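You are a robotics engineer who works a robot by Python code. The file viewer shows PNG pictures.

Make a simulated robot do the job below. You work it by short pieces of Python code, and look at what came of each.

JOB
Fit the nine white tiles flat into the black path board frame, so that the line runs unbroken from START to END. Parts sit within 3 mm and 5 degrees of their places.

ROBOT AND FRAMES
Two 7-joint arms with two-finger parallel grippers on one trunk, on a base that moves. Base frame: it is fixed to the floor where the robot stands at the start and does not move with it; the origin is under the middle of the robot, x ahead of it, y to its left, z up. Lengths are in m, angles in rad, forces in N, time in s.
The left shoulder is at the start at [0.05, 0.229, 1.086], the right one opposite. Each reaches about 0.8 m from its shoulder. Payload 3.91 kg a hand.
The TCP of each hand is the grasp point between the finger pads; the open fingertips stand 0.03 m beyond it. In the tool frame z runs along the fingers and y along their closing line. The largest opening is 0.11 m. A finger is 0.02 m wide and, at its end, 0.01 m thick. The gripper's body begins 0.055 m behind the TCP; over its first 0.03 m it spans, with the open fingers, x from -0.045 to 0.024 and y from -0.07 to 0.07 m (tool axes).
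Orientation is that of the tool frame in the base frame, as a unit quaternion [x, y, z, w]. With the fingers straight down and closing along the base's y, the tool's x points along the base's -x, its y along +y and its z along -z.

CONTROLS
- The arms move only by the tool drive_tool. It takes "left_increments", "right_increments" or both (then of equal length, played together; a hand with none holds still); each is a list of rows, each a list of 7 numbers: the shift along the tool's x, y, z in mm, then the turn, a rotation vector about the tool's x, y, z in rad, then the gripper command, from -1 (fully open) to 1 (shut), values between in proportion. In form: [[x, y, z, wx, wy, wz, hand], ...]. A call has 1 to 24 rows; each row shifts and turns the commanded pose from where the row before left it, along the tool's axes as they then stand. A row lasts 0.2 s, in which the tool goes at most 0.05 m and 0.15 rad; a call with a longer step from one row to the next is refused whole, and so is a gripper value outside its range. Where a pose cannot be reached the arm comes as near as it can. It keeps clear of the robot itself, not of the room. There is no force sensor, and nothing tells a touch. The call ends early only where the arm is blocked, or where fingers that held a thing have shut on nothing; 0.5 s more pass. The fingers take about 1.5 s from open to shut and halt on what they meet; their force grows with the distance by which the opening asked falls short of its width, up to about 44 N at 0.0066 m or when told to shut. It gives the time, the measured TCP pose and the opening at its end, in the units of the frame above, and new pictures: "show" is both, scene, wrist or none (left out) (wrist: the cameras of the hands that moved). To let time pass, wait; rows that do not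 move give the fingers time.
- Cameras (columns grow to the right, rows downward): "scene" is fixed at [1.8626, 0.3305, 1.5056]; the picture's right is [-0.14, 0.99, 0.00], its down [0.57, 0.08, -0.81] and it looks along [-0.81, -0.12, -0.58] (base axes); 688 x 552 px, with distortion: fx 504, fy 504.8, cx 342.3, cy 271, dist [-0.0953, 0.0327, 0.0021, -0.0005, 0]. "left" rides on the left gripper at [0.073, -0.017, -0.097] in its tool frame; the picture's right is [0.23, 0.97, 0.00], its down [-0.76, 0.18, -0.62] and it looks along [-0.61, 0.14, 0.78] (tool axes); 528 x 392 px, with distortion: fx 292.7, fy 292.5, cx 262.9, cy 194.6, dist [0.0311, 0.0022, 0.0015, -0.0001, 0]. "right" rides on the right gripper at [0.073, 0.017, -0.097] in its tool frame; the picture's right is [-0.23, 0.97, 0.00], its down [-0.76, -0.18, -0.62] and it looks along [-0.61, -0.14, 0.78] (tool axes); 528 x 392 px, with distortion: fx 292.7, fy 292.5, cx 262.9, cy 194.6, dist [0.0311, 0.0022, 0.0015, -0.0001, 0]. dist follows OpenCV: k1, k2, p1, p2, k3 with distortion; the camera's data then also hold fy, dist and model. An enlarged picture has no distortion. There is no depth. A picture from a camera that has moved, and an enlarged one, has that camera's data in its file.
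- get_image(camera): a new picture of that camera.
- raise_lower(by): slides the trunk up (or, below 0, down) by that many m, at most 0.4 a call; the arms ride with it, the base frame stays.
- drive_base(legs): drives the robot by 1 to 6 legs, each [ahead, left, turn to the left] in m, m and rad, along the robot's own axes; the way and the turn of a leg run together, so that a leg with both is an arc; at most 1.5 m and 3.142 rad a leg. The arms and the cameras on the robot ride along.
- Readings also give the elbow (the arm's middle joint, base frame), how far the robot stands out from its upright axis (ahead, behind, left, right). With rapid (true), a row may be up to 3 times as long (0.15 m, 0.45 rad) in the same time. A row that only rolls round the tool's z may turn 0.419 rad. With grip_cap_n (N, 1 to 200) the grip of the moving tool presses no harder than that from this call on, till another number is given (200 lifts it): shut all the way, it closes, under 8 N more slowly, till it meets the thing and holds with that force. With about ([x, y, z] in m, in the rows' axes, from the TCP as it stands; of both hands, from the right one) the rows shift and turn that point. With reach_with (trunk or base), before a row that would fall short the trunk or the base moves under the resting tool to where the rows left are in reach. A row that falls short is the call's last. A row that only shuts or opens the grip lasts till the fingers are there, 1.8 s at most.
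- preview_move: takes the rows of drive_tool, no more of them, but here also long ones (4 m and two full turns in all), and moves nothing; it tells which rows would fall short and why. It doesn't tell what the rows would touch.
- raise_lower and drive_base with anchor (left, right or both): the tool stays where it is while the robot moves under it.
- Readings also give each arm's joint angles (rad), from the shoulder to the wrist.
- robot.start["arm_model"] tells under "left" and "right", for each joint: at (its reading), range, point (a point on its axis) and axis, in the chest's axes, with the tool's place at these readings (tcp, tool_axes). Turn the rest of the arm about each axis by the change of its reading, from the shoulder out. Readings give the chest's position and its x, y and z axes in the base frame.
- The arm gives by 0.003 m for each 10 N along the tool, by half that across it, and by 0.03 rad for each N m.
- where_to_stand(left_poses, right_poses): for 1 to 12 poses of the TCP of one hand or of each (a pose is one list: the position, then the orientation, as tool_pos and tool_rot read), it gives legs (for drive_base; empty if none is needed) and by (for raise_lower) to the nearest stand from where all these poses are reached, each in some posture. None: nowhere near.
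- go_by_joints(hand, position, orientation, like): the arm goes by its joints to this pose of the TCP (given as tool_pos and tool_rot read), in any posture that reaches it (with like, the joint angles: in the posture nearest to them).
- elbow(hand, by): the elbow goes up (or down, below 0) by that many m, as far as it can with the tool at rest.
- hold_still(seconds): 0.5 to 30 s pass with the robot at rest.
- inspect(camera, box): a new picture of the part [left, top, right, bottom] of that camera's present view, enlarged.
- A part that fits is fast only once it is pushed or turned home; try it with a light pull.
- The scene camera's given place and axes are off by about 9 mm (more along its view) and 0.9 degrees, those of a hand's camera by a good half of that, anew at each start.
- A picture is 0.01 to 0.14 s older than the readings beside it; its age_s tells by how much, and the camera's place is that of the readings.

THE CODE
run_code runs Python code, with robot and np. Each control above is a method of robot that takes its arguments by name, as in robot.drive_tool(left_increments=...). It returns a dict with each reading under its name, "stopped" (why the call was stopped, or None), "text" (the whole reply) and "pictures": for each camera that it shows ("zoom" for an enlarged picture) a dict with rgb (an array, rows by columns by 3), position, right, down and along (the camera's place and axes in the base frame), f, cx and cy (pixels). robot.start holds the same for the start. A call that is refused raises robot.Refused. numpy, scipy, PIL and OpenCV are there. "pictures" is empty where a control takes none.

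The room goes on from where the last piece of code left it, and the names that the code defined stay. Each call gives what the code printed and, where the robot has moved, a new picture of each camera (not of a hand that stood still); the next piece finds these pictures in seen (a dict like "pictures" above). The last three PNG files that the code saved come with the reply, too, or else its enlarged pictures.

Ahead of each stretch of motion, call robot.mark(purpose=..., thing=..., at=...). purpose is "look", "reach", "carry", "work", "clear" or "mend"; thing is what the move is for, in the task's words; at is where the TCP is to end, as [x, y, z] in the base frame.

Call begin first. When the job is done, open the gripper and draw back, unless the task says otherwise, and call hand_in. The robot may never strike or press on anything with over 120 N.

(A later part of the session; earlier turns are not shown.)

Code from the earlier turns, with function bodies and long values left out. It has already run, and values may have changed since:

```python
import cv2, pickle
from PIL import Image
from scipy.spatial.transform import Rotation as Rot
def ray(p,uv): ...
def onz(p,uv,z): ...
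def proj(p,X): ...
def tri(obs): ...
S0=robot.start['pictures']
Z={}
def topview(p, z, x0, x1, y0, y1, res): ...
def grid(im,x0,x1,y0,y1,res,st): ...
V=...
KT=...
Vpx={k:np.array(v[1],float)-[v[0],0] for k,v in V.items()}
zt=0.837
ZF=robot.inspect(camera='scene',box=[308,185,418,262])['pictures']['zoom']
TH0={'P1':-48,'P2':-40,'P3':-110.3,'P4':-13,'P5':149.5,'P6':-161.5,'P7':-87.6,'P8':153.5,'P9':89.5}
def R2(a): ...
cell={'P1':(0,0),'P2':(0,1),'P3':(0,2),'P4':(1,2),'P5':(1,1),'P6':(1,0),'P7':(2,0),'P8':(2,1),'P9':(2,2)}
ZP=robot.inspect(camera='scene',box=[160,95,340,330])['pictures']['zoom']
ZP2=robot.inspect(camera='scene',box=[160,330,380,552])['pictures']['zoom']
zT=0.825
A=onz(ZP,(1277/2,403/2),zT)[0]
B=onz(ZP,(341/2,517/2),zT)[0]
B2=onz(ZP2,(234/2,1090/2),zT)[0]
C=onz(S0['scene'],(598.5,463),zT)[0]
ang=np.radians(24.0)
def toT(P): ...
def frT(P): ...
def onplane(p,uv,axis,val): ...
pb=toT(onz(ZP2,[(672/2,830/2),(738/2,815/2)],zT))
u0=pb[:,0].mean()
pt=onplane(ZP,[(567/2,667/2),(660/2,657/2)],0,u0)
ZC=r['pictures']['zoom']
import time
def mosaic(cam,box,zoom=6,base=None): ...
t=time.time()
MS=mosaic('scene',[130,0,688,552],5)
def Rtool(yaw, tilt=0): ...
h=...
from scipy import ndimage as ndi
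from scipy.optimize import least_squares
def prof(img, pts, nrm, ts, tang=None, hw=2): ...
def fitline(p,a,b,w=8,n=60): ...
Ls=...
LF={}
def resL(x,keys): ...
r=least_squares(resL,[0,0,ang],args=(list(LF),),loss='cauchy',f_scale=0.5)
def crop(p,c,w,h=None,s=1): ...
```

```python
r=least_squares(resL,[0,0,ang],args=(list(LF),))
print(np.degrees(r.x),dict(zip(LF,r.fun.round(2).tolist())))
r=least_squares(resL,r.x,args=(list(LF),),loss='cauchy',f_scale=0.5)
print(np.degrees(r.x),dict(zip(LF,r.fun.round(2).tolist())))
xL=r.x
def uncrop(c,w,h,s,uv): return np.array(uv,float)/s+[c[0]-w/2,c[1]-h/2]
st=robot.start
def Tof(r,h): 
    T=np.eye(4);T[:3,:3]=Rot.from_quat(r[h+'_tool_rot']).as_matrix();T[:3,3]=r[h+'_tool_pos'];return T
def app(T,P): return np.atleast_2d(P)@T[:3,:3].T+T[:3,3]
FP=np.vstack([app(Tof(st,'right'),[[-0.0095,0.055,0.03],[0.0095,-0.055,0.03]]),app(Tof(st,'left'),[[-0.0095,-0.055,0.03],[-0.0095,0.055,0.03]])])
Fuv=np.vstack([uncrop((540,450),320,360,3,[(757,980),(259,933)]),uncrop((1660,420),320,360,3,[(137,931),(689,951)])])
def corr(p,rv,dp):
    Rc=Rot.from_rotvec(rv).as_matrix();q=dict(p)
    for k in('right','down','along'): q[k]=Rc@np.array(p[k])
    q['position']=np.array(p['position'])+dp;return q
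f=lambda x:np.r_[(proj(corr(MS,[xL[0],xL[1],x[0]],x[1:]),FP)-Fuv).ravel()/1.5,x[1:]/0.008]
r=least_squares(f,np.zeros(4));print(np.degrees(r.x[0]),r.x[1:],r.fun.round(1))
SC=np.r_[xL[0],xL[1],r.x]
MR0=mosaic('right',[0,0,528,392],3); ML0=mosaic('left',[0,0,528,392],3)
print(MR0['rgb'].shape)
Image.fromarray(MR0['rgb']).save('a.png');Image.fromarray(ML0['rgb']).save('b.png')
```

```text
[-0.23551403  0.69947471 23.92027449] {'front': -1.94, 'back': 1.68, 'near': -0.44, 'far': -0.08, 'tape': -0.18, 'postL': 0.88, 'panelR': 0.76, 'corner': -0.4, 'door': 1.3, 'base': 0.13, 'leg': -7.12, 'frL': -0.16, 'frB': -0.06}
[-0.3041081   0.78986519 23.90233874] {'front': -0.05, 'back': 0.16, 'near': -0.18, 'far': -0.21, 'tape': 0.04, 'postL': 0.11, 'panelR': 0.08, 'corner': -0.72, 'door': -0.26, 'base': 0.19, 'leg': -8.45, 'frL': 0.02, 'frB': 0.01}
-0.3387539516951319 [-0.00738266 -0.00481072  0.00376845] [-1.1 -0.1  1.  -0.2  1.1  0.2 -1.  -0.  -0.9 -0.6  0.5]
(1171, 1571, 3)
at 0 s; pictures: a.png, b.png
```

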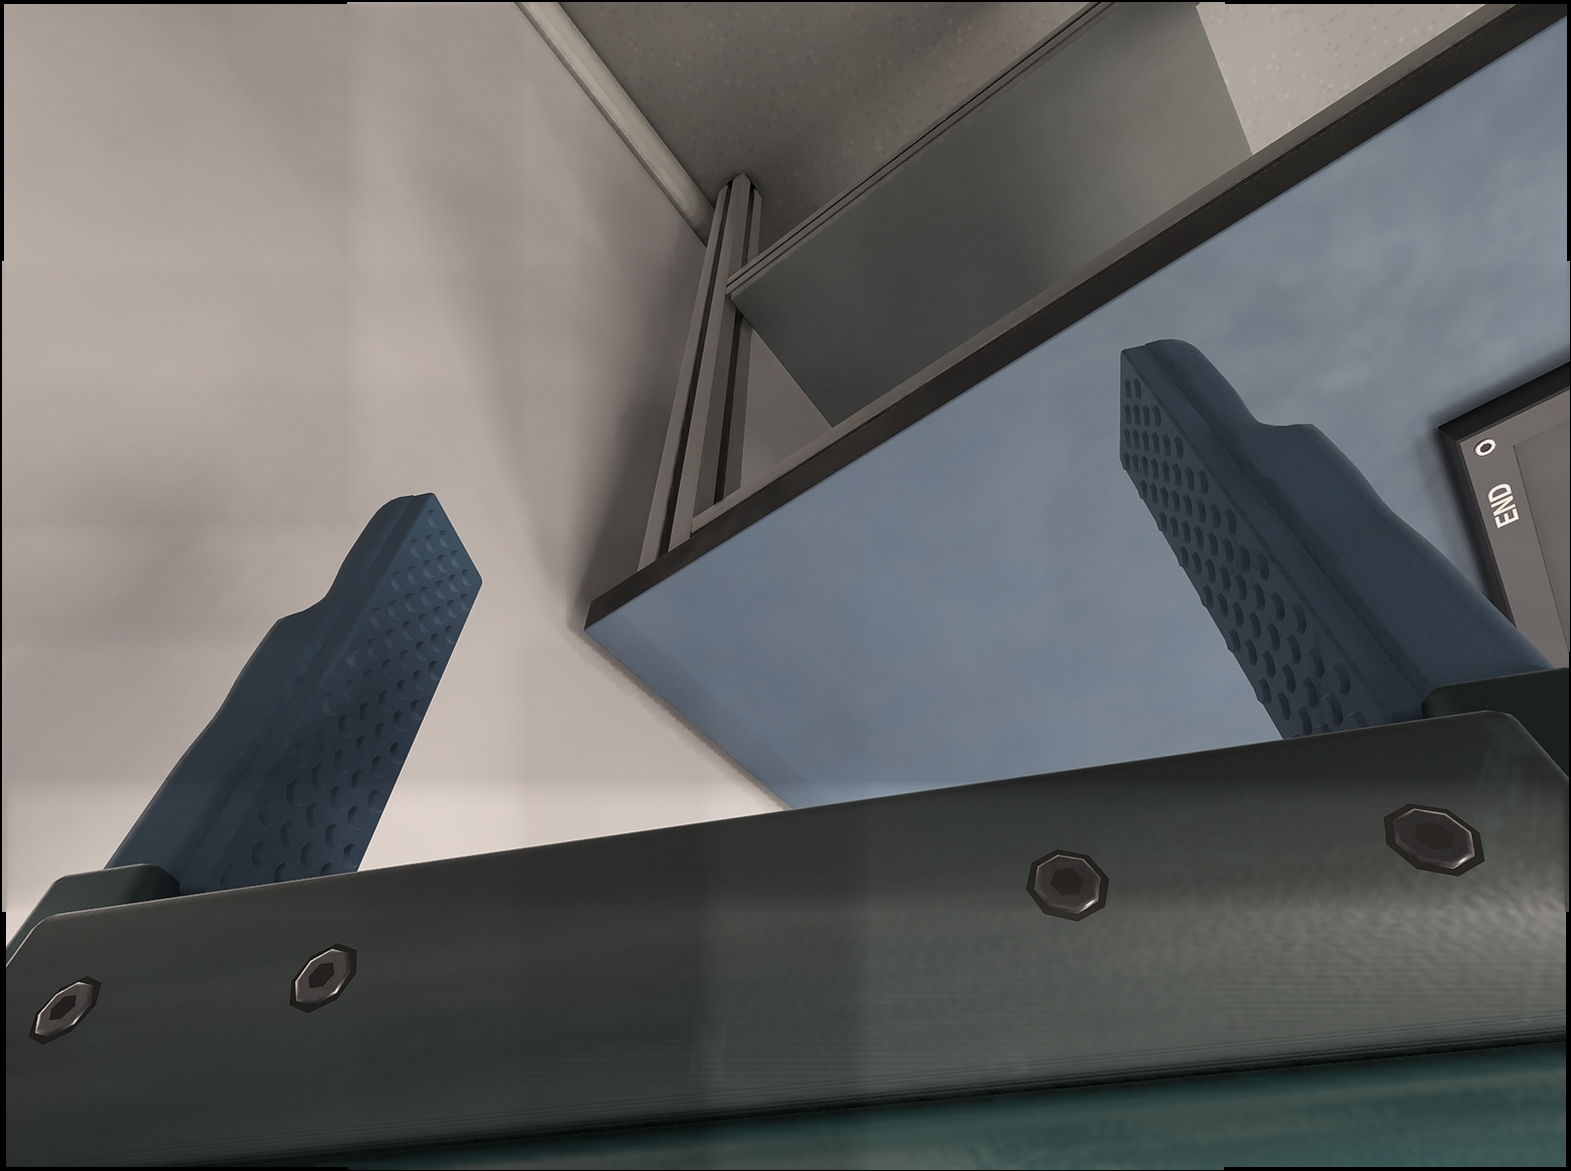

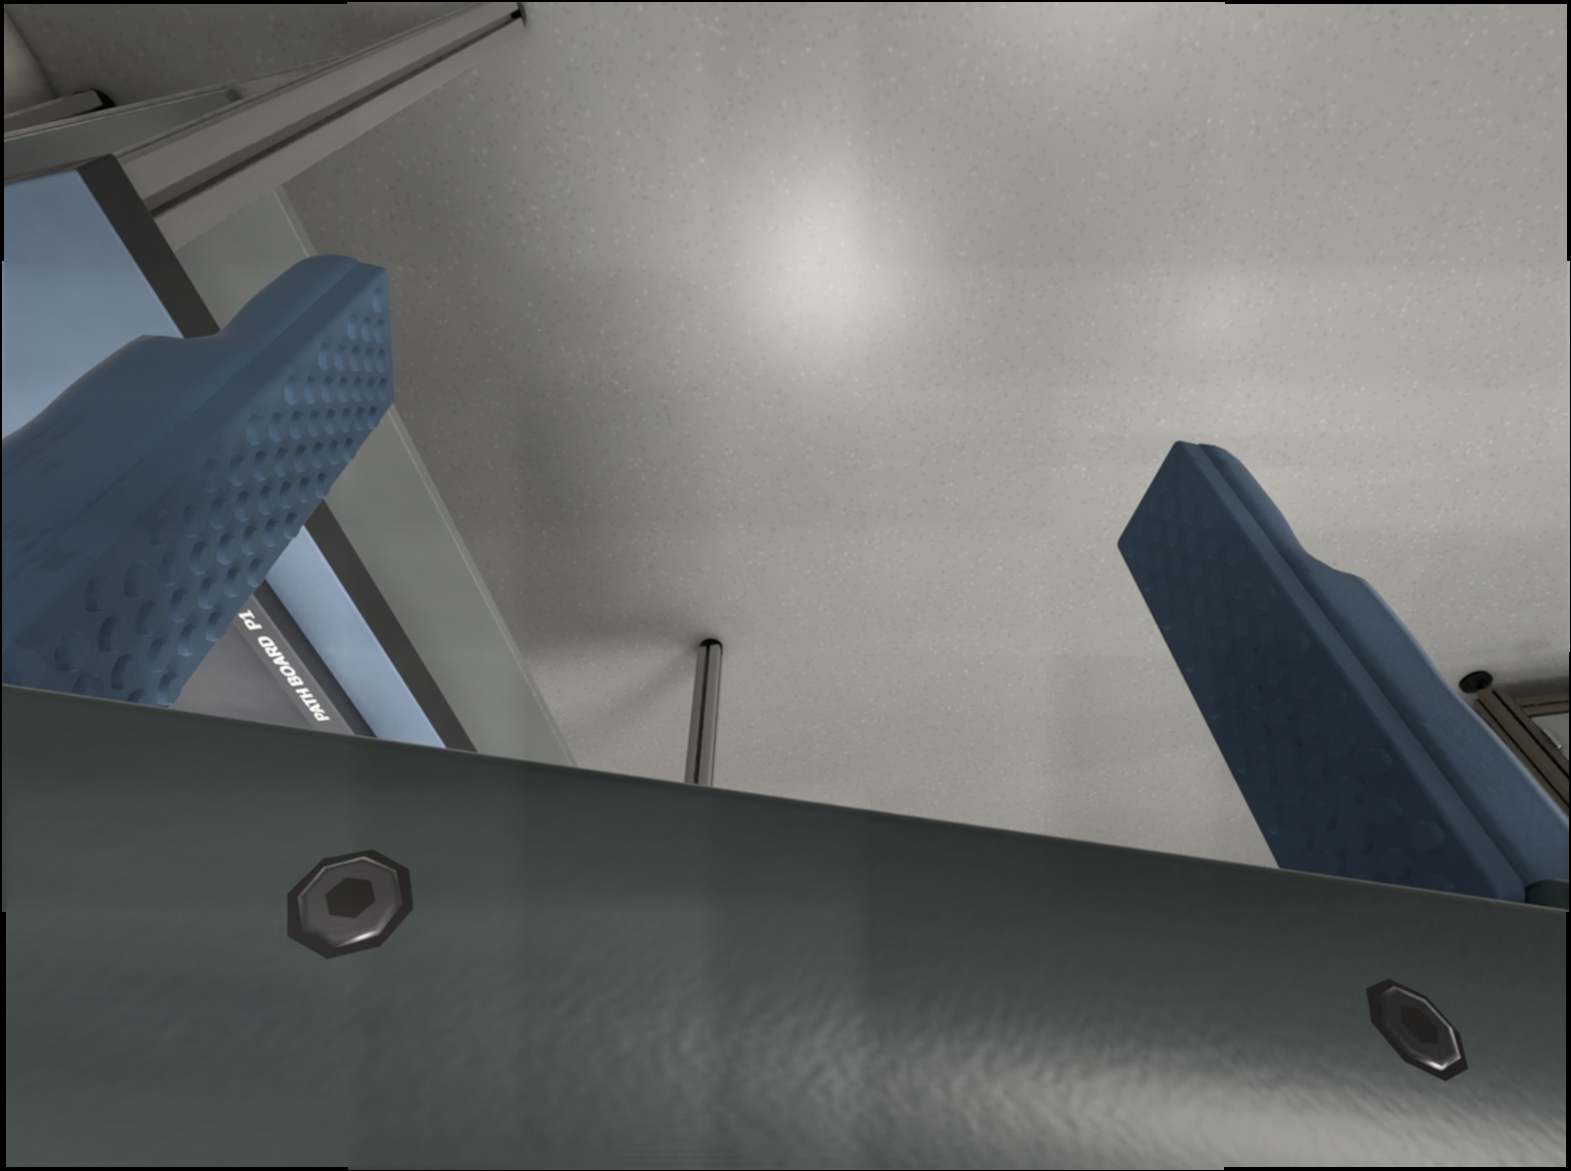

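```python
ang=xL[2]+SC[2]; print(np.degrees(ang))
def camT(p):
    T=np.eye(4);M=np.array([p['right'],p['down'],p['along']]).T;U,_,Vt=np.linalg.svd(M);T[:3,:3]=U@Vt;T[:3,3]=p['position'];return T
def withT(p,T):
    q=dict(p);q['right'],q['down'],q['along']=T[:3,0],T[:3,1],T[:3,2];q['position']=T[:3,3];return q
inv=np.linalg.inv
MOUNT0={'right':inv(Tof(st,'right'))@camT(MR0),'left':inv(Tof(st,'left'))@camT(ML0)}
print(MOUNT0)
def pert(T,x):
    T=T.copy();T[:3,:3]=Rot.from_rotvec(x[:3]).as_matrix()@T[:3,:3];T[:3,3]+=x[3:6];return T
HL={'right':[(1,(600,621),(1100,308)),(0,(595,638),(780,798)),(0,(525,14),(695,232)),('y',(380,868),(1260,743)),(2,(716,200),(641,560)),(0,(1199,15),(1250,148)),(1,(1250,214),(1550,27))],
'left':[(0,(82,178),(180,328)),('y',(600,771),(1260,867)),(0,(310,537),(438,738)),(2,(697,660),(686,775)),(2,(500,36),(300,170))]}
HP={'right':MR0,'left':ML0}
HLF={h:[(ax,)+fitline(HP[h],a,b,5) for ax,a,b in HL[h]] for h in HL}
TIP={'right':[(432,492),(483,581),(1120.5,348),(1120.5,465)],'left':[(388,267),(394,404),(1178,440),(1117,544)]}
MSc=corr(MS,SC[:3],SC[3:])
def isect(l1,l2):
    h=lambda a:np.r_[a,1];x=np.cross(np.cross(h(l1[0]),h(l1[1])),np.cross(h(l2[0]),h(l2[1])));return x[:2]/x[2]
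uvA=isect(LF['front'][1:],LF['near'][1:]);uvB=isect(LF['back'][1:],LF['near'][1:]);uvC=isect(LF['front'][1:],LF['far'][1:])
D=Rot.from_euler('z',ang).as_matrix()
def f(x):
    out=[]
    w=x[12];z=x[13]
    for i,h in enumerate(('right','left')):
        Tt=Tof(st,h);p=withT(HP[h],Tt@pert(MOUNT0[h],x[6*i:6*i+6]))
        for ax,a,b,e in HLF[h]:
            d=Tt[:3,1] if ax=='y' else D[:,ax]
            v=ray(p,[a,b]);n=np.cross(v.mean(0),d);n/=np.linalg.norm(n);out.append((v[1]-v[0])@n*p['f'])
        out+=list((proj(p,app(Tt,[[w,-.055,.03],[-w,-.055,.03],[w,.055,.03],[-w,.055,.03]]))-TIP[h]).ravel()/1.5)
        if h=='right': out+=list((proj(p,onz(MSc,uvB,z))[0]-(585,630))/3)
        else: out+=list((proj(p,onz(MSc,uvA,z))[0]-(76,169))/3)
    return np.array(out)
r=least_squares(f,np.r_[np.zeros(12),0.01,0.825],loss='soft_l1');print(r.x.round(4),r.fun.round(1))
MOUNT={'right':pert(MOUNT0['right'],r.x[:6]),'left':pert(MOUNT0['left'],r.x[6:12])};zT=r.x[13]
A=onz(MSc,uvA,zT)[0];print(A,toT(onz(MSc,[uvB,uvC],zT)))
pr=withT(MR0,Tof(st,'right')@MOUNT['right']);pl=withT(ML0,Tof(st,'left')@MOUNT['left'])
print('legs',toT(onz(pl,[(515,12),(710,645),(1477,682)],0)),toT(onz(pr,[(741,178)],0)),'skirting',toT(onz(pr,[(558,4),(712,200)],0)))
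print('shelf',onplane(pr,[(733,295),(1196,8)],0,0.04),onplane(pl,[(283,190)],0,0.06))
for z in(0.3,0.35,0.4,0.45,0.5): print(z,toT(onz(pr,[(1250,148),(733,295),(830,425)],z)).round(3).tolist(),toT(onz(pl,[(578,768),(283,190)],z)).round(3).tolist())
print('wall',toT(onz(pr,[(525,14),(695,232)],0.08)))
print('endwall',toT(onz(MSc,[(1550,1232),(1830,1190)],0)));print(onplane(MSc,LF['corner'][1:],0,-0.8))
```

```text
23.563584785532612
{'right': array([[-2.26441264e-01, -7.62414692e-01, -6.06175051e-01,
         7.23346505e-02],
       [ 9.74024602e-01, -1.76828271e-01, -1.41449060e-01,
         1.73505307e-02],
       [ 6.53955371e-04, -6.22459317e-01,  7.82651884e-01,
        -9.75653495e-02],
       [ 0.00000000e+00,  0.00000000e+00,  0.00000000e+00,
         1.00000000e+00]]), 'left': array([[ 2.29291421e-01, -7.60167370e-01, -6.07923527e-01,
         7.36306007e-02],
       [ 9.73357715e-01,  1.78781337e-01,  1.43568773e-01,
        -1.73996265e-02],
       [-4.50915644e-04, -6.24646143e-01,  7.80907801e-01,
        -9.75346996e-02],
       [ 0.00000000e+00,  0.00000000e+00,  0.00000000e+00,
         1.00000000e+00]])}
[ 1.700e-03  4.800e-03 -8.000e-04  5.000e-04  1.800e-03  4.400e-03
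  1.000e-04 -2.000e-04  5.200e-03 -1.480e-02  2.400e-03  1.490e-02
  9.800e-03  8.503e-01] [ 0.1  0.4  0.2 -0.5  0.   0.1 -0.   0.  -0.4  0.1  0.9  0.2  0.6 -0.2
 -2.1 -0.8  0.6  0.5 -0.3  0.9 -0.4 -0.3 -0.1  0.3  0.3 -0.3  0.1 -0.8
 -0.2  0.8 -1.3  0. ]
[0.39396511 0.22627919 0.85030685] [[ 2.24011229e-04 -6.17648044e-01  8.50306847e-01]
 [ 1.05766718e+00  2.69645582e-05  8.50306847e-01]]
legs [[ 2.96903802e-02 -5.14436354e-02  2.22044605e-16]
 [ 1.02630180e+00 -6.66904072e-02  0.00000000e+00]
 [ 1.39773785e+00  1.34763943e+00  0.00000000e+00]] [[ 0.01894834 -0.56906206  0.        ]] skirting [[-0.25017955 -0.62084527  0.        ]
 [ 0.01742337 -0.61529616  0.        ]]
shelf [[ 0.04       -0.57881014  0.34561756]
 [ 0.04       -0.16557922  0.47587577]] [[ 0.06       -0.06902397  0.60420272]]
0.3 [[0.231, -0.12, 0.3], [0.052, -0.591, 0.3], [0.234, -0.596, 0.3]] [[0.975, -0.247, 0.3], [0.108, -0.243, 0.3]]
0.35 [[0.208, -0.133, 0.35], [0.039, -0.578, 0.35], [0.21, -0.583, 0.35]] [[0.918, -0.218, 0.35], [0.1, -0.214, 0.35]]
0.4 [[0.185, -0.146, 0.4], [0.026, -0.564, 0.4], [0.187, -0.569, 0.4]] [[0.862, -0.189, 0.4], [0.092, -0.186, 0.4]]
0.45 [[0.162, -0.159, 0.45], [0.013, -0.551, 0.45], [0.164, -0.555, 0.45]] [[0.806, -0.16, 0.45], [0.084, -0.157, 0.45]]
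0.5 [[0.139, -0.172, 0.5], [-0.0, -0.538, 0.5], [0.141, -0.542, 0.5]] [[0.749, -0.132, 0.5], [0.077, -0.129, 0.5]]
wall [[-0.26024358 -0.63754992  0.08      ]
 [ 0.02039682 -0.63804946  0.08      ]]
endwall [[-0.82950057  0.74122403  0.        ]
 [-0.82580043  1.11971411  0.        ]]
[[-0.8        -0.63118189  1.30353704]
 [-0.8        -0.63183696  0.48513679]]
at 0 s; pictures: none, as the robot has not moved
```

```python
sc=lambda p:corr(p,SC[:3],SC[3:])
print(tri([(sc(ZF),(114/2,310/2)),(pr,(1486,447))]))
pb=toT(onz(sc(ZP2),[(672/2,830/2),(738/2,815/2)],zT)); print('post base',pb)
rl=toT(onz(sc(ZP2),[(790/2,1028/2),(1045/2,958/2)],zT));print('rail',rl)
u0=pb[:,0].mean()
pt=onplane(sc(ZP),[(567/2,667/2),(660/2,657/2)],0,u0); print('post top',pt)
h=pt[:,2].mean()
print('posts top',onplane(sc(ZP),[(557/2,622/2),(477/2,112/2),(476/2,94/2),(535/2,90/2)],2,h))
print('panel top',onplane(sc(ZP),[(678/2,708/2),(697/2,706/2),(531/2,70/2),(546/2,70/2)],2,h))
print('panel bottom',onplane(sc(ZP2),[(706/2,527/2),(722/2,525/2)],0,u0+0.02))
vb=rl[1,1]
print('box',onplane(sc(ZP),[(826/2,818/2),(890/2,1035/2)],1,vb))
print('black box',onplane(sc(ZP2),[(935/2,355/2)],1,vb))
print('blue box',onplane(sc(ZP2),[(1034/2,680/2),(960/2,445/2)],1,vb))
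def height(p,bot,top,z0):
    b=onz(p,bot,z0)[0];v=ray(p,top)[0];o=p['position'];t=np.linalg.norm(b[:2]-o[:2])/np.linalg.norm(v[:2]);return o[2]+v[2]*t-z0
print('tile h',height(sc(Z['P9']),(1743-1376,488),(1744-1376,428),zT),height(sc(Z['P3']),(353,471),(354,412),zT),height(sc(Z['P2']),(1029-688,540),(1041-688,488),zT))
print('knob h',height(sc(Z['P9']),(1748-1376,308),(1746-1376,189),zT+.012),height(sc(Z['P3']),(322,312),(325,193),zT+.012))
print('frame h',height(sc(ZF),(348/2,913/2),(348/2,853/2),zT))
for k in sorted(V): print(k,toT(onz(sc(Z[k]),KT[k],zT+0.036)).round(4), TH0[k]-24)
print('frame',toT(onz(sc(ZF),np.array([(68,302),(905,194),(1305,712),(347,855),(168,322),(1187,685)])/2,zT+0.014)))
print('robot',toT([0,0,0]))
Image.fromarray(np.hstack([crop(MS,(800,1480),500,400,2),crop(MS,(900,2480),400,400,2)])).save('a.png')
```

```text
(array([0.61812222, 0.0784006 , 0.86483227]), [array([-0.8,  0.4]), array([ 1.2, -0.3])])
post base [[ 0.9765982  -0.49501913  0.85030685]
 [ 0.97721251 -0.47579158  0.85030685]]
rail [[ 1.04152672 -0.47242376  0.85030685]
 [ 1.04182603 -0.40079445  0.85030685]]
post top [[ 0.97690536 -0.49381608  1.2791916 ]
 [ 0.97690536 -0.47585576  1.27855412]]
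posts top [[ 0.95776396 -0.49437679  1.27887286]
 [ 0.61676468 -0.49448016  1.27887286]
 [ 0.5974977  -0.49391339  1.27887286]
 [ 0.59852859 -0.47510446  1.27887286]]
panel top [[ 0.99759644 -0.47468328  1.27887286]
 [ 0.99786014 -0.47111717  1.27887286]
 [ 0.57580444 -0.47492579  1.27887286]
 [ 0.57721192 -0.47008291  1.27887286]]
panel bottom [[ 0.99690536 -0.47496284  1.00879242]
 [ 0.99690536 -0.47102236  1.00814741]]
box [[ 0.58672439 -0.40079445  0.9678085 ]
 [ 0.72547801 -0.40079445  0.96243963]]
black box [[ 0.92530471 -0.40079445  0.96786863]]
blue box [[ 1.03274269 -0.40079445  0.96684947]
 [ 0.95481344 -0.40079445  0.96374532]]
tile h 0.010895617069380026 0.010893939841786104 0.012608372082720365
knob h 0.021463576694849773 0.021802721984984674
frame h 0.01379738574519418
P1 [[ 0.6463 -0.5302  0.8863]] -72
P2 [[ 0.9439 -0.1361  0.8863]] -64
P3 [[ 0.5028 -0.1667  0.8863]] -134.3
P4 [[ 0.6856 -0.0882  0.8863]] -37
P5 [[ 0.3597 -0.39    0.8863]] 125.5
P6 [[ 0.406  -0.5426  0.8863]] -185.5
P7 [[ 0.9804 -0.2582  0.8863]] -111.6
P8 [[ 0.8018 -0.1049  0.8863]] 129.5
P9 [[ 0.513  -0.2942  0.8863]] 65.5
frame [[ 0.1384258  -0.23355641  0.86430685]
 [ 0.13842442 -0.03503619  0.86430685]
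 [ 0.38182669 -0.03475096  0.86430685]
 [ 0.3814571  -0.23364366  0.86430685]
 [ 0.15406474 -0.21425328  0.86430685]
 [ 0.36537891 -0.05363196  0.86430685]]
robot [[-0.45157397 -0.04991728  0.        ]]
at 0 s; pictures: a.png
```

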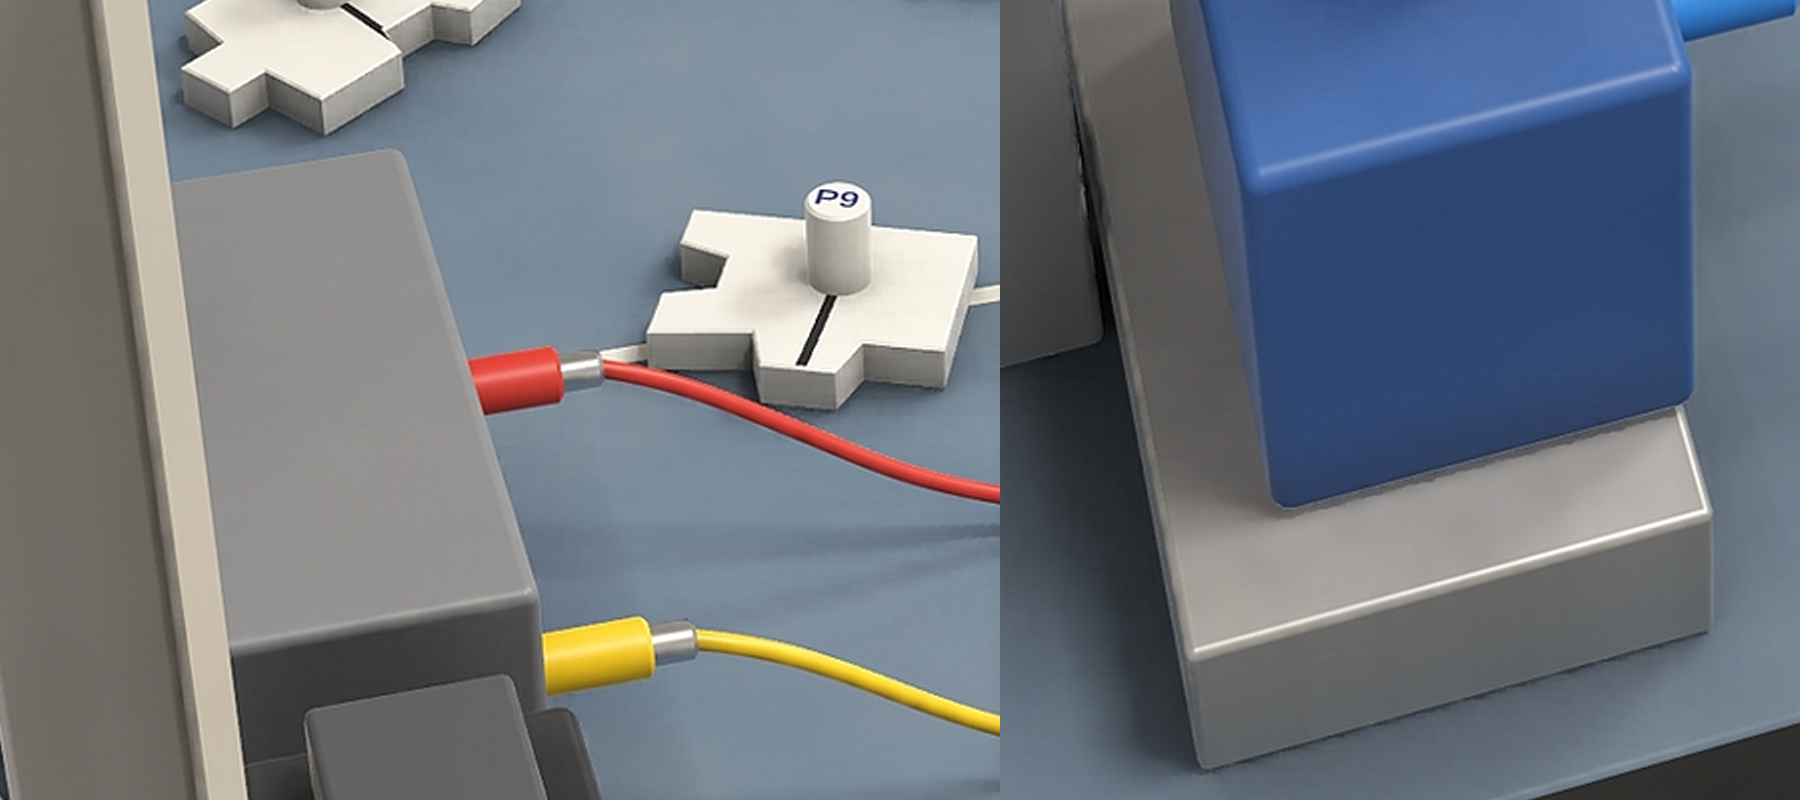

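```python
AM=robot.start['arm_model']
def rotm(a,t):
    K=np.array([[0,-a[2],a[1]],[a[2],0,-a[0]],[-a[1],a[0],0]]);return np.eye(3)+np.sin(t)*K+(1-np.cos(t))*K@K
ARM={}
for h in AM:
    m=AM[h];ax=np.array(m['axis']);ax/=np.linalg.norm(ax,axis=1)[:,None]
    U,_,Vt=np.linalg.svd(np.array(m['tool_axes']).T)
    ARM[h]=dict(q0=np.array(m['at']),ax=ax,pt=np.array(m['point']),tcp=np.array(m['tcp']),R=U@Vt,lo=np.array(m['range'])[:,0],hi=np.array(m['range'])[:,1])
def fk(h,q):
    m=ARM[h];R=np.eye(3);t=np.zeros(3);P=[];Ax=[]
    for i in range(7):
        P.append(R@m['pt'][i]+t);Ax.append(R@m['ax'][i])
        Ri=rotm(m['ax'][i],q[i]-m['q0'][i]);t=t+R@(m['pt'][i]-Ri@m['pt'][i]);R=R@Ri
    T=np.eye(4);T[:3,:3]=R@m['R'];T[:3,3]=R@m['tcp']+t
    return T,np.array(P),np.array(Ax)
for q4 in(0.035,0.2,0.4,0.6,0.8,1,1.5,2,2.3,2.513):
    q=ARM['right']['q0'].copy();q[3]=q4;T,P,_=fk('right',q);print(q4,np.linalg.norm(P[5]-P[1]).round(4))
print(fk('right',np.zeros(7)))
# gripper rail edge in the tool frame
p=withT(MR0,MOUNT['right']);print(onz(p,[(380,868),(1260,743),(1500,712),(50,917)],-0.055))
print(onz(p,[(1180,338),(400,498)],0.03))
r=robot.preview_move(right_increments=[[-100,100,0,0,0,0,-1]]);print(r)
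for u,v in[(0.644,-0.53)]:
  for psi,tau in[(12,60),(10,70)]:
    R=Rtool(ang+np.radians(psi)+np.pi,-np.radians(tau));p=frT([u,v,0.873])[0]-R.apply([0,0,0.022])
    print(R.as_matrix().round(2))
    for h in('right','left'): print(h,robot.where_to_stand(**{h+'_poses':[list(p)+list(R.as_quat())]})['text'])
```

```text
0.035 0.6106
0.2 0.6109
0.4 0.6058
0.6 0.5946
0.8 0.5774
1 0.5545
1.5 0.4736
2 0.3633
2.3 0.2858
2.513 0.2268
(array([[-9.99999991e-01,  9.14134249e-05, -9.45454118e-05,
         4.99136609e-02],
       [ 9.14280182e-05,  9.99999984e-01, -1.54359835e-04,
        -2.29024858e-01],
       [ 9.45312997e-05, -1.54368478e-04, -9.99999984e-01,
        -7.99966368e-01],
       [ 0.00000000e+00,  0.00000000e+00,  0.00000000e+00,
         1.00000000e+00]]), array([[ 0.05      , -0.1646    ,  0.        ],
       [ 0.05      , -0.229     ,  0.        ],
       [ 0.0500024 , -0.22899018, -0.09296397],
       [ 0.06999361, -0.22899459, -0.30998307],
       [ 0.04994141, -0.22899706, -0.40597349],
       [ 0.04989131, -0.2290621 , -0.60996634],
       [ 0.0498996 , -0.22905005, -0.66496633]]), array([[ 0.00000000e+00, -1.00000000e+00,  0.00000000e+00],
       [-9.99999999e-01,  0.00000000e+00,  4.17330766e-05],
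       [-1.18329543e-04, -2.62585296e-05, -9.99999993e-01],
       [ 2.21845498e-06, -9.99999996e-01,  8.99737967e-05],
       [-1.20455614e-04, -5.62961859e-05, -9.99999991e-01],
       [-2.15733997e-05, -9.99999996e-01,  8.09191960e-05],
       [-9.50254329e-05, -1.54599791e-04, -9.99999984e-01]]))
[[ 0.02400507 -0.02285491 -0.055     ]
 [ 0.02399878  0.03903813 -0.055     ]
 [ 0.02369941  0.05319912 -0.055     ]
 [ 0.02374746 -0.05156034 -0.055     ]]
[[ 0.00955262  0.06336951  0.03      ]
 [ 0.00976499 -0.0607678   0.03      ]]
{'stopped': None, 'text': 'every row is in reach', 'every row is in reach': '', 'pictures': {}}
[[ 0.41  0.58  0.7 ]
 [ 0.29 -0.81  0.5 ]
 [ 0.87  0.   -0.5 ]]
right legs: [[0.6, 0.525, 0.0], [0.0, 0.0, 0.262]]
by: -0.1
left legs: None
by: None
[[ 0.28  0.55  0.78]
 [ 0.19 -0.83  0.52]
 [ 0.94  0.   -0.34]]
right legs: [[0.6, 0.525, 0.0], [0.0, 0.0, 0.262]]
by: -0.1
left legs: None
by: None
at 0 s; pictures: scene
```

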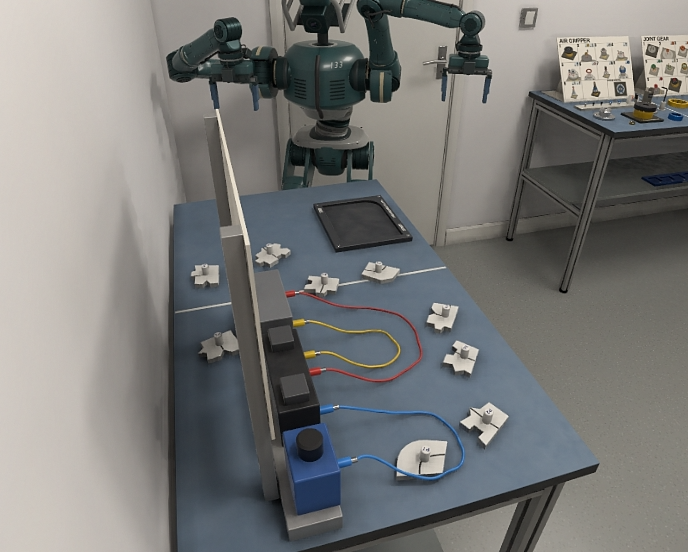

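```python
Image.fromarray(np.hstack([crop(Z['P2'],(330,300),540,520,2),crop(Z['P9'],(260,300),420,520,2)])).save('a.png')
def area(Q): return 0.5*np.sum(Q[:,0]*np.roll(Q[:,1],-1)-Q[:,1]*np.roll(Q[:,0],-1))
def normals(Q):
    d=np.roll(Q,-1,0)-Q;L=np.linalg.norm(d,axis=1);t=d/L[:,None];return np.c_[t[:,1],-t[:,0]],L
def mkT(x,y,z,yaw):
    T=np.eye(4);T[:2,:2]=R2(yaw);T[:3,3]=[x,y,z];return T
G=dict(H=0.011,b=0.0006,r=0.0075,K=0.022,kb=0.0009)
POLY={};TT={}
for k in sorted(V):
    p=sc(Z[k]);P=onz(p,Vpx[k],zT+G['H']-0.0003)[:,:2];kn=onz(p,KT[k],zT+G['H']+G['K'])[0,:2]
    th=np.radians(TH0[k]-0.3);Q=(P-kn)@R2(th)
    if area(Q)<0:Q=Q[::-1]
    POLY[k]=Q;TT[k]=mkT(*kn,zT,th);print(k,(Q*1000).round(1).tolist())
```

```text
P1 [[30.0, -5.0], [43.3, 2.4], [29.5, 10.4], [35.5, 28.3], [12.1, 32.0], [-0.3, 19.1], [-10.6, 34.0], [-31.6, 34.7], [-32.3, -23.6], [29.8, -23.1]]
P2 [[-12.0, -21.1], [-2.3, -34.8], [9.6, -23.1], [33.4, -27.5], [33.4, -8.5], [21.4, -8.2], [21.3, 10.6], [35.9, 10.5], [39.6, 27.4], [-34.1, 19.8], [-34.5, -19.4]]
P3 [[29.0, 27.7], [-18.7, 28.1], [-38.8, 8.7], [-39.0, -31.8], [35.0, -23.6]]
P4 [[-12.3, -31.2], [-0.3, -19.1], [11.9, -30.5], [33.0, -30.1], [33.5, -14.0], [46.0, -10.5], [46.0, 1.1], [34.0, 5.2], [33.9, 19.1], [-37.7, 20.4], [-31.8, -30.6]]
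P5 [[-7.8, 21.7], [-27.8, 21.4], [-31.9, 3.6], [-45.9, 3.6], [-46.1, -13.8], [-33.7, -13.6], [-33.8, -33.7], [-6.9, -33.8], [-2.2, -23.6], [13.7, -24.1], [17.9, -33.5], [39.1, -30.4], [41.0, -16.3], [29.7, -4.2], [43.4, 7.8], [37.8, 23.2], [15.0, 21.8], [4.3, 33.1]]
P6 [[18.0, 24.2], [13.5, 33.8], [-2.3, 33.8], [-5.6, 23.9], [-34.3, 23.8], [-39.4, 6.3], [-25.0, -1.9], [-39.7, -10.2], [-39.6, -27.6], [29.4, -27.5], [39.3, 27.8]]
P7 [[-3.5, -33.4], [7.7, -31.8], [18.4, -27.5], [27.6, -20.7], [34.7, -10.9], [39.0, -0.1], [40.3, 10.7], [40.5, 33.5], [-25.8, 21.7], [-35.9, -33.4]]
P8 [[13.8, 29.1], [10.4, 17.2], [-8.1, 17.3], [-12.7, 28.9], [-35.7, 25.3], [-29.3, 9.2], [-43.4, -2.4], [-31.5, -14.2], [-33.4, -27.9], [32.1, -15.9], [32.3, 29.1]]
P9 [[-39.3, 8.0], [-27.2, 4.7], [-27.4, -8.2], [-39.4, -12.2], [-39.7, -27.5], [-15.7, -23.7], [-12.1, -36.1], [5.8, -35.8], [9.9, -24.5], [28.5, -23.9], [28.9, 21.4], [-39.1, 21.5]]
at 0 s; pictures: a.png
```

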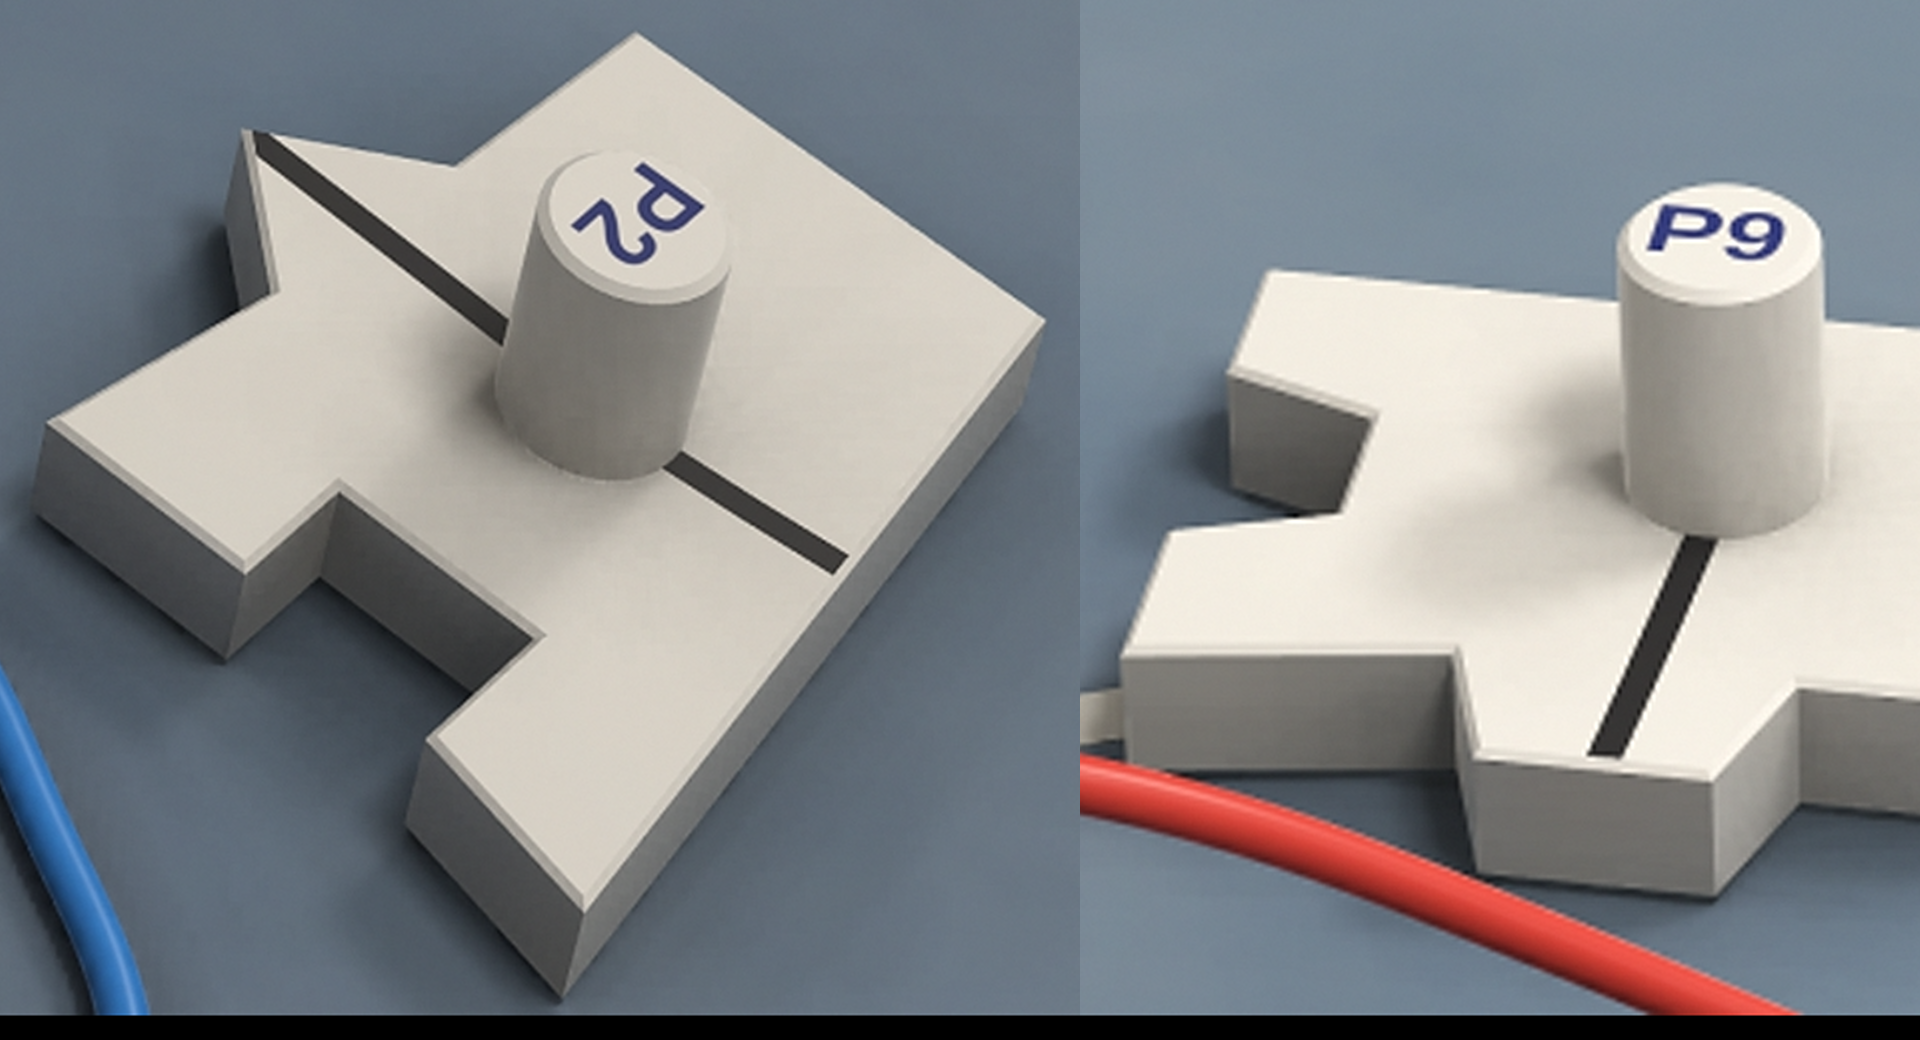

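```python
def pj(p,X):
    X=np.atleast_2d(X)-p['position'];z=X@p['along']
    return np.c_[X@p['right']/z*p['f']+p['cx'],X@p['down']/z*p['f']+p['cy']]
def ortho(p): return withT(p,camT(p))
sc=lambda p:corr(ortho(p),SC[:3],SC[3:])
def circ(r,z,n=32):
    a=np.linspace(0,2*np.pi,n,endpoint=False);return np.c_[r*np.cos(a),r*np.sin(a),np.full(n,z)]
def hullmask(m,p,X):
    if ((X-p['position'])@p['along']).min()<0.005:
        X=X[(X-p['position'])@p['along']>0.005]
        if len(X)<3:return
    cv2.fillConvexPoly(m,cv2.convexHull(np.clip(pj(p,X),-2e4,2e4).round().astype(np.int32)),255)
def knobpts(T): return app(T,np.vstack([circ(G['r'],G['H']),circ(G['r'],G['H']+G['K'])]))
def boxpts(x0,x1,y0,y1,z0,z1): return np.array([[x,y,z] for x in(x0,x1) for y in(y0,y1) for z in(z0,z1)])
# sample = [kind,i,s]; kinds 0 outer top,1 inner top,2 bottom,3 knob base,4 knob shoulder,5 knob top, 6 knob side
def spts(S,Q,g):
    kd=S[:,0].astype(int);i=S[:,1].astype(int)%len(Q);s=S[:,2];n,L=normals(Q)
    xy=Q[i]+(np.roll(Q,-1,0)-Q)[i]*s[:,None]-n[i]*(g['b']*(kd==1))[:,None]
    z=np.choose(kd,[g['H']-g['b'],g['H'],0,g['H'],g['H']+g['K']-g['kb'],g['H']+g['K'],g['H']+g['K']*s])
    a=np.where(kd==6,S[:,1],s);rr=g['r']-g['kb']*(kd==5)
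    xy=np.where((kd>=3)[:,None],np.c_[rr*np.cos(a),rr*np.sin(a)],xy)
    return np.c_[xy,z]
def inmask(m,uv,d):
    H,W=m.shape;ok=(uv[:,0]>d)&(uv[:,0]<W-1-d)&(uv[:,1]>d)&(uv[:,1]<H-1-d)
    out=~ok
    for a in np.arange(8)*np.pi/4:
        for dd in (d,d/2):
            q=np.clip((uv+dd*np.array([np.cos(a),np.sin(a)])).round(),0,[W-1,H-1]).astype(int);out|=m[q[:,1],q[:,0]]>0
    return out
def tile_samples(p,Q,T,mask=None,bottom=True,knob=True,d=5,step=0.0008):
    o=app(inv(T),p['position'])[0];n,L=normals(Q);S=[]
    for i in range(len(Q)):
        m=(Q[i]+Q[(i+1)%len(Q)])/2;hd=(o[:2]-m)@n[i];vd=o[2]-G['H']
        ss=np.arange(0.0015,L[i]-0.0015,step)/L[i]
        kind=0 if hd+vd>0 else 1
        S+=[[kind,i,s] for s in ss]
        if bottom and hd/vd>0.25:S+=[[2,i,s] for s in ss[::2]]
    S=np.array(S);uv=pj(p,app(T,spts(S,Q,G)))
    m=np.zeros(p['rgb'].shape[:2],np.uint8);hullmask(m,p,knobpts(T));bad=inmask(m,uv,d)
    cv2.fillPoly(m,[pj(p,app(T,np.c_[Q,np.full(len(Q),G['H'])])).round().astype(np.int32)],255)
    bad|=(S[:,0]==2)&inmask(m,uv,d)
    S=S[~bad]
    if knob:
        a0=np.arctan2(o[1],o[0]);da=np.arccos(G['r']/np.linalg.norm(o[:2]))
        S=np.vstack([S,[[kd,0,a0+a] for kd in(3,4) for a in np.linspace(-1.2,1.2,25)],[[6,a0+sg*da,s] for sg in(-1,1) for s in np.linspace(0.15,0.85,12)]])
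    uv=pj(p,app(T,spts(S,Q,G)))
    m=(p['rgb'].max(2)==0).astype(np.uint8) if mask is None else mask
    return S[~inmask(m,uv,d)]
def search(p,uv,uv2,w,pol,sig=1.0):
    t=uv2-uv;t/=np.linalg.norm(t,axis=1)[:,None];nr=np.c_[-t[:,1],t[:,0]]  # outward for CCW seen from above
    mg=int(3*sig*4);ts=np.arange(-w*4-mg,w*4+mg+1)/4
    pr=prof(p['rgb'],uv,nr,ts,t,1)
    g=ndi.gaussian_filter1d(pr,4*sig,axis=1,order=1)*4
    gm=np.linalg.norm(g,axis=2)/np.sqrt(3);gl=g.mean(2)
    gm=np.where((pol[:,None]!=0)&(gl*pol[:,None]<0),0,gm)[:,mg:-mg];ts=ts[mg:-mg]
    j=gm.argmax(1);ok=(j>0)&(j<len(ts)-1);j=np.clip(j,1,len(ts)-2);ii=np.arange(len(j))
    a,b,c=gm[ii,j-1],gm[ii,j],gm[ii,j+1];o=ts[j]+0.25*np.clip(0.5*(a-c)/np.minimum(a-2*b+c,-1e-6),-.5,.5)
    return uv+nr*o[:,None],nr,b*ok
def tile_meas(p,Q,T,w,thr=2.0,sig=1.0,**kw):
    S=tile_samples(p,Q,T,d=w+2,**kw);S2=S.copy();S2[:,2]+=0.01
    m,nr,g=search(p,pj(p,app(T,spts(S,Q,G))),pj(p,app(T,spts(S2,Q,G))),w,np.where(S[:,0]<2,-1,0),sig)
    ok=g>np.where(S[:,0]<2,thr,thr/2)
    return S[ok],m[ok],nr[ok]
def tres(p,Q,T,M,g=None): return ((pj(p,app(T,spts(M[0],Q,g or G)))-M[1])*M[2]).sum(1)
def yawof(T): return np.arctan2(T[1,0],T[0,0])
def drawpts(im,uv,col,r=1):
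    for q in uv: cv2.circle(im,(int(round(q[0]*4)),int(round(q[1]*4))),r*4,col,-1,cv2.LINE_AA,2)
G.update(H=0.012,K=0.024)
POLY={};TT={};ims=[]
for k in sorted(V):
    p=sc(Z[k]);P=onz(p,Vpx[k],zT+G['H']-0.0003)[:,:2];kn=onz(p,KT[k],zT+G['H']+G['K'])[0,:2]
    th=np.radians(TH0[k]-0.3);Q=(P-kn)@R2(th)
    if area(Q)<0:Q=Q[::-1]
    T=mkT(*kn,zT,th);G0=dict(G)
    for w in(8,5,3,3):
        M=tile_meas(p,Q,T,w)
        def un(x):
            g=dict(G);g['H']+=x[2]/1e3;g['K']+=x[3]/1e3;g['r']+=x[4]/1e3
            return Q+x[5:].reshape(-1,2)/1e3-x[:2]@R2(th)/1e3,mkT(T[0,3]+x[0]/1e3,T[1,3]+x[1]/1e3,T[2,3]-x[2]/1e3,th),g
        def f(x):
            q,t,g=un(x);return np.r_[tres(p,q,t,M,g),x[5:]*0.3]
        r=least_squares(f,np.zeros(5+2*len(Q)),loss='soft_l1',f_scale=0.5);Q,T,g=un(r.x);G.update(g)
    print(k,{a:round(b*1e3,2) for a,b in G.items()},np.median(abs(r.fun)).round(2),toT(T[:3,3]).round(4))
    im=p['rgb'].copy();drawpts(im,pj(p,app(T,spts(M[0],Q,G))),(255,0,0));ims.append(im)
    G.update(G0);POLY[k]=Q;T[2,3]=zT;TT[k]=T
Image.fromarray(np.vstack([np.hstack(ims[3*j:3*j+3]) for j in range(3)])).save('a.png')
```

```text
P1 {'H': np.float64(11.05), 'b': 0.6, 'r': np.float64(7.38), 'K': np.float64(22.07), 'kb': 0.9} 0.09 [[ 0.644  -0.5305  0.8513]]
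P2 {'H': np.float64(11.0), 'b': 0.6, 'r': np.float64(7.45), 'K': np.float64(22.05), 'kb': 0.9} 0.04 [[ 0.9427 -0.1348  0.8513]]
P3 {'H': np.float64(11.03), 'b': 0.6, 'r': np.float64(7.4), 'K': np.float64(23.48), 'kb': 0.9} 0.17 [[ 0.502  -0.1665  0.8513]]
P4 {'H': np.float64(11.06), 'b': 0.6, 'r': np.float64(7.43), 'K': np.float64(22.09), 'kb': 0.9} 0.1 [[ 0.6835 -0.087   0.8512]]
P5 {'H': np.float64(11.03), 'b': 0.6, 'r': np.float64(7.39), 'K': np.float64(22.09), 'kb': 0.9} 0.06 [[ 0.3565 -0.39    0.8513]]
P6 {'H': np.float64(11.05), 'b': 0.6, 'r': np.float64(7.44), 'K': np.float64(22.07), 'kb': 0.9} 0.14 [[ 0.4027 -0.5431  0.8513]]
P7 {'H': np.float64(10.91), 'b': 0.6, 'r': np.float64(7.44), 'K': np.float64(22.03), 'kb': 0.9} 0.07 [[ 0.9791 -0.2574  0.8514]]
P8 {'H': np.float64(11.01), 'b': 0.6, 'r': np.float64(7.43), 'K': np.float64(22.06), 'kb': 0.9} 0.06 [[ 0.8001 -0.1036  0.8513]]
P9 {'H': np.float64(11.05), 'b': 0.6, 'r': np.float64(7.37), 'K': np.float64(22.05), 'kb': 0.9} 0.17 [[ 0.5103 -0.2937  0.8513]]
at 0 s; pictures: none, as the robot has not moved
```

```python
G.update(H=0.011,K=0.022,r=0.00745);zT=0.85
ims=[]
for k in sorted(V):
    p=sc(Z[k]);P=onz(p,Vpx[k],zT+G['H']-0.0003)[:,:2];kn=onz(p,KT[k],zT+G['H']+G['K'])[0,:2]
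    th=np.radians(TH0[k]-0.3);Q=(P-kn)@R2(th)
    if area(Q)<0:Q=Q[::-1]
    T=mkT(*kn,zT,th)
    for w in(6,4,3,3):
        M=tile_meas(p,Q,T,w)
        un=lambda x:(Q+x[2:].reshape(-1,2)/1e3-x[:2]@R2(th)/1e3,mkT(T[0,3]+x[0]/1e3,T[1,3]+x[1]/1e3,zT,th))
        r=least_squares(lambda x:np.r_[tres(p,*un(x),M),x[2:]*0.3],np.zeros(2+2*len(Q)),loss='soft_l1',f_scale=0.3);Q,T=un(r.x)
    print(k,np.median(abs(r.fun)).round(2),toT(T[:3,3]).round(4))
    im=p['rgb'].copy();drawpts(im,pj(p,app(T,spts(M[0],Q,G))),(255,0,0));ims.append(im)
    POLY[k]=Q;TT[k]=T
Image.fromarray(np.vstack([np.hstack(ims[3*j:3*j+3]) for j in range(3)])).save('fit0.png')
KS=sorted(V)
# shared seams: (tile, first edge, tile, its matching edge, count)
SEAM=[('P1',3,'P2',1,4),('P1',9,'P6',7,4),('P2',7,'P3',3,1),('P2',2,'P5',5,5),('P3',4,'P4',9,1),('P4',10,'P5',0,4),('P4',3,'P9',3,5),('P5',6,'P6',3,5),('P5',11,'P8',7,4),('P6',9,'P7',8,1),('P7',7,'P8',8,1),('P8',10,'P9',8,5)]
def edges(Q): return np.stack([Q,np.roll(Q,-1,0)],1)
def assemble(POLY,x0=None,show=True):
    x=np.r_[np.array([[(cell[k][0]-1)*70,(cell[k][1]-1)*53,0] for k in KS]).ravel(),1.,105,80] if x0 is None else x0
    if x0 is None:
        x[:27]=np.array([[-72,-56,0],[-70,-1,0],[-66,51,0],[2,59,0],[-2,6,0],[-2,-52,0],[64,-46,0],[72,3,0],[76,58,0]]).ravel()
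    W=lambda x:{k:POLY[k]*1e3@R2(x[3*i+2]).T+x[3*i:3*i+2] for i,k in enumerate(KS)}
    w=W(x);pairs=[];outer=[]
    for a in KS:
        na,La=normals(w[a])
        for i,e in enumerate(edges(w[a])):
            for ax,lim in((0,105),(1,80)):
                if abs(na[i,ax])>0.9985 and abs(e[:,ax].mean())>lim-4: outer.append((a,i,ax))
            for b in KS:
                if b<=a:continue
                for j,f_ in enumerate(edges(w[b])):
                    if np.linalg.norm(e-f_[::-1],axis=1).max()<4.5:pairs.append((a,i,b,j))
    def f(x):
        w=W(x);o=[]
        for a,i,b,j in pairs:
            n,L=normals(w[a]);o+=list((edges(w[b])[j][::-1]-edges(w[a])[i])@n[i]-x[27])
        for a,i,ax in outer:o+=list(abs(edges(w[a])[i][:,ax])-x[28+ax])
        return np.array(o)
    r=least_squares(f,x,loss='soft_l1',f_scale=0.1)
    if show:print(len(pairs),len(outer),'gap,halfW,halfH',r.x[27:].round(2),'res',np.median(abs(r.fun)).round(3),abs(r.fun).max().round(2));print(r.x[:27].reshape(9,3).round(3))
    return r.x,W(r.x)
xa,Wb=assemble(POLY)
im=np.full((900,1150,3),255,np.uint8)
for k in KS: cv2.polylines(im,[((Wb[k]*[5,-5]+[575,450])*8).astype(np.int32)],True,(0,0,0),1,cv2.LINE_AA,3)
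Image.fromarray(im).save('asm1.png')
ZF=robot.inspect(camera='scene',box=[308,185,418,262])['pictures']['zoom']
g=np.clip((ZF['rgb'].astype(float)-30)*3,0,255).astype(np.uint8)
Image.fromarray(cv2.resize(g,None,fx=2.5,fy=2.5,interpolation=cv2.INTER_CUBIC)).save('fr2.png')
```

```text
P1 0.11 [[ 0.6423 -0.5306  0.85  ]]
P2 0.05 [[ 0.9418 -0.1341  0.85  ]]
P3 0.15 [[ 0.4982 -0.165   0.85  ]]
P4 0.12 [[ 0.682  -0.0861  0.85  ]]
P5 0.08 [[ 0.3543 -0.3898  0.85  ]]
P6 0.16 [[ 0.4007 -0.5432  0.85  ]]
P7 0.07 [[ 0.9783 -0.2569  0.85  ]]
P8 0.06 [[ 0.7989 -0.1027  0.85  ]]
P9 0.19 [[ 0.5084 -0.2932  0.85  ]]
40 12 gap,halfW,halfH [  0.49 104.71  79.68] res 0.04 1.26
[[-7.2115e+01 -5.5969e+01 -7.0000e-03]
 [-6.9982e+01  5.0000e-03  1.0000e-02]
 [-6.5917e+01  5.1961e+01  5.0000e-03]
 [ 2.0580e+00  5.9888e+01  1.8000e-02]
 [-2.0560e+00  6.0510e+00  4.0000e-03]
 [-2.1080e+00 -5.1929e+01 -1.0000e-03]
 [ 6.3925e+01 -4.5935e+01  1.0000e-03]
 [ 7.1912e+01  4.0020e+00 -3.0000e-03]
 [ 7.5952e+01  5.7938e+01  8.0000e-03]]
at 0 s; pictures: asm1.png, fr2.png
```

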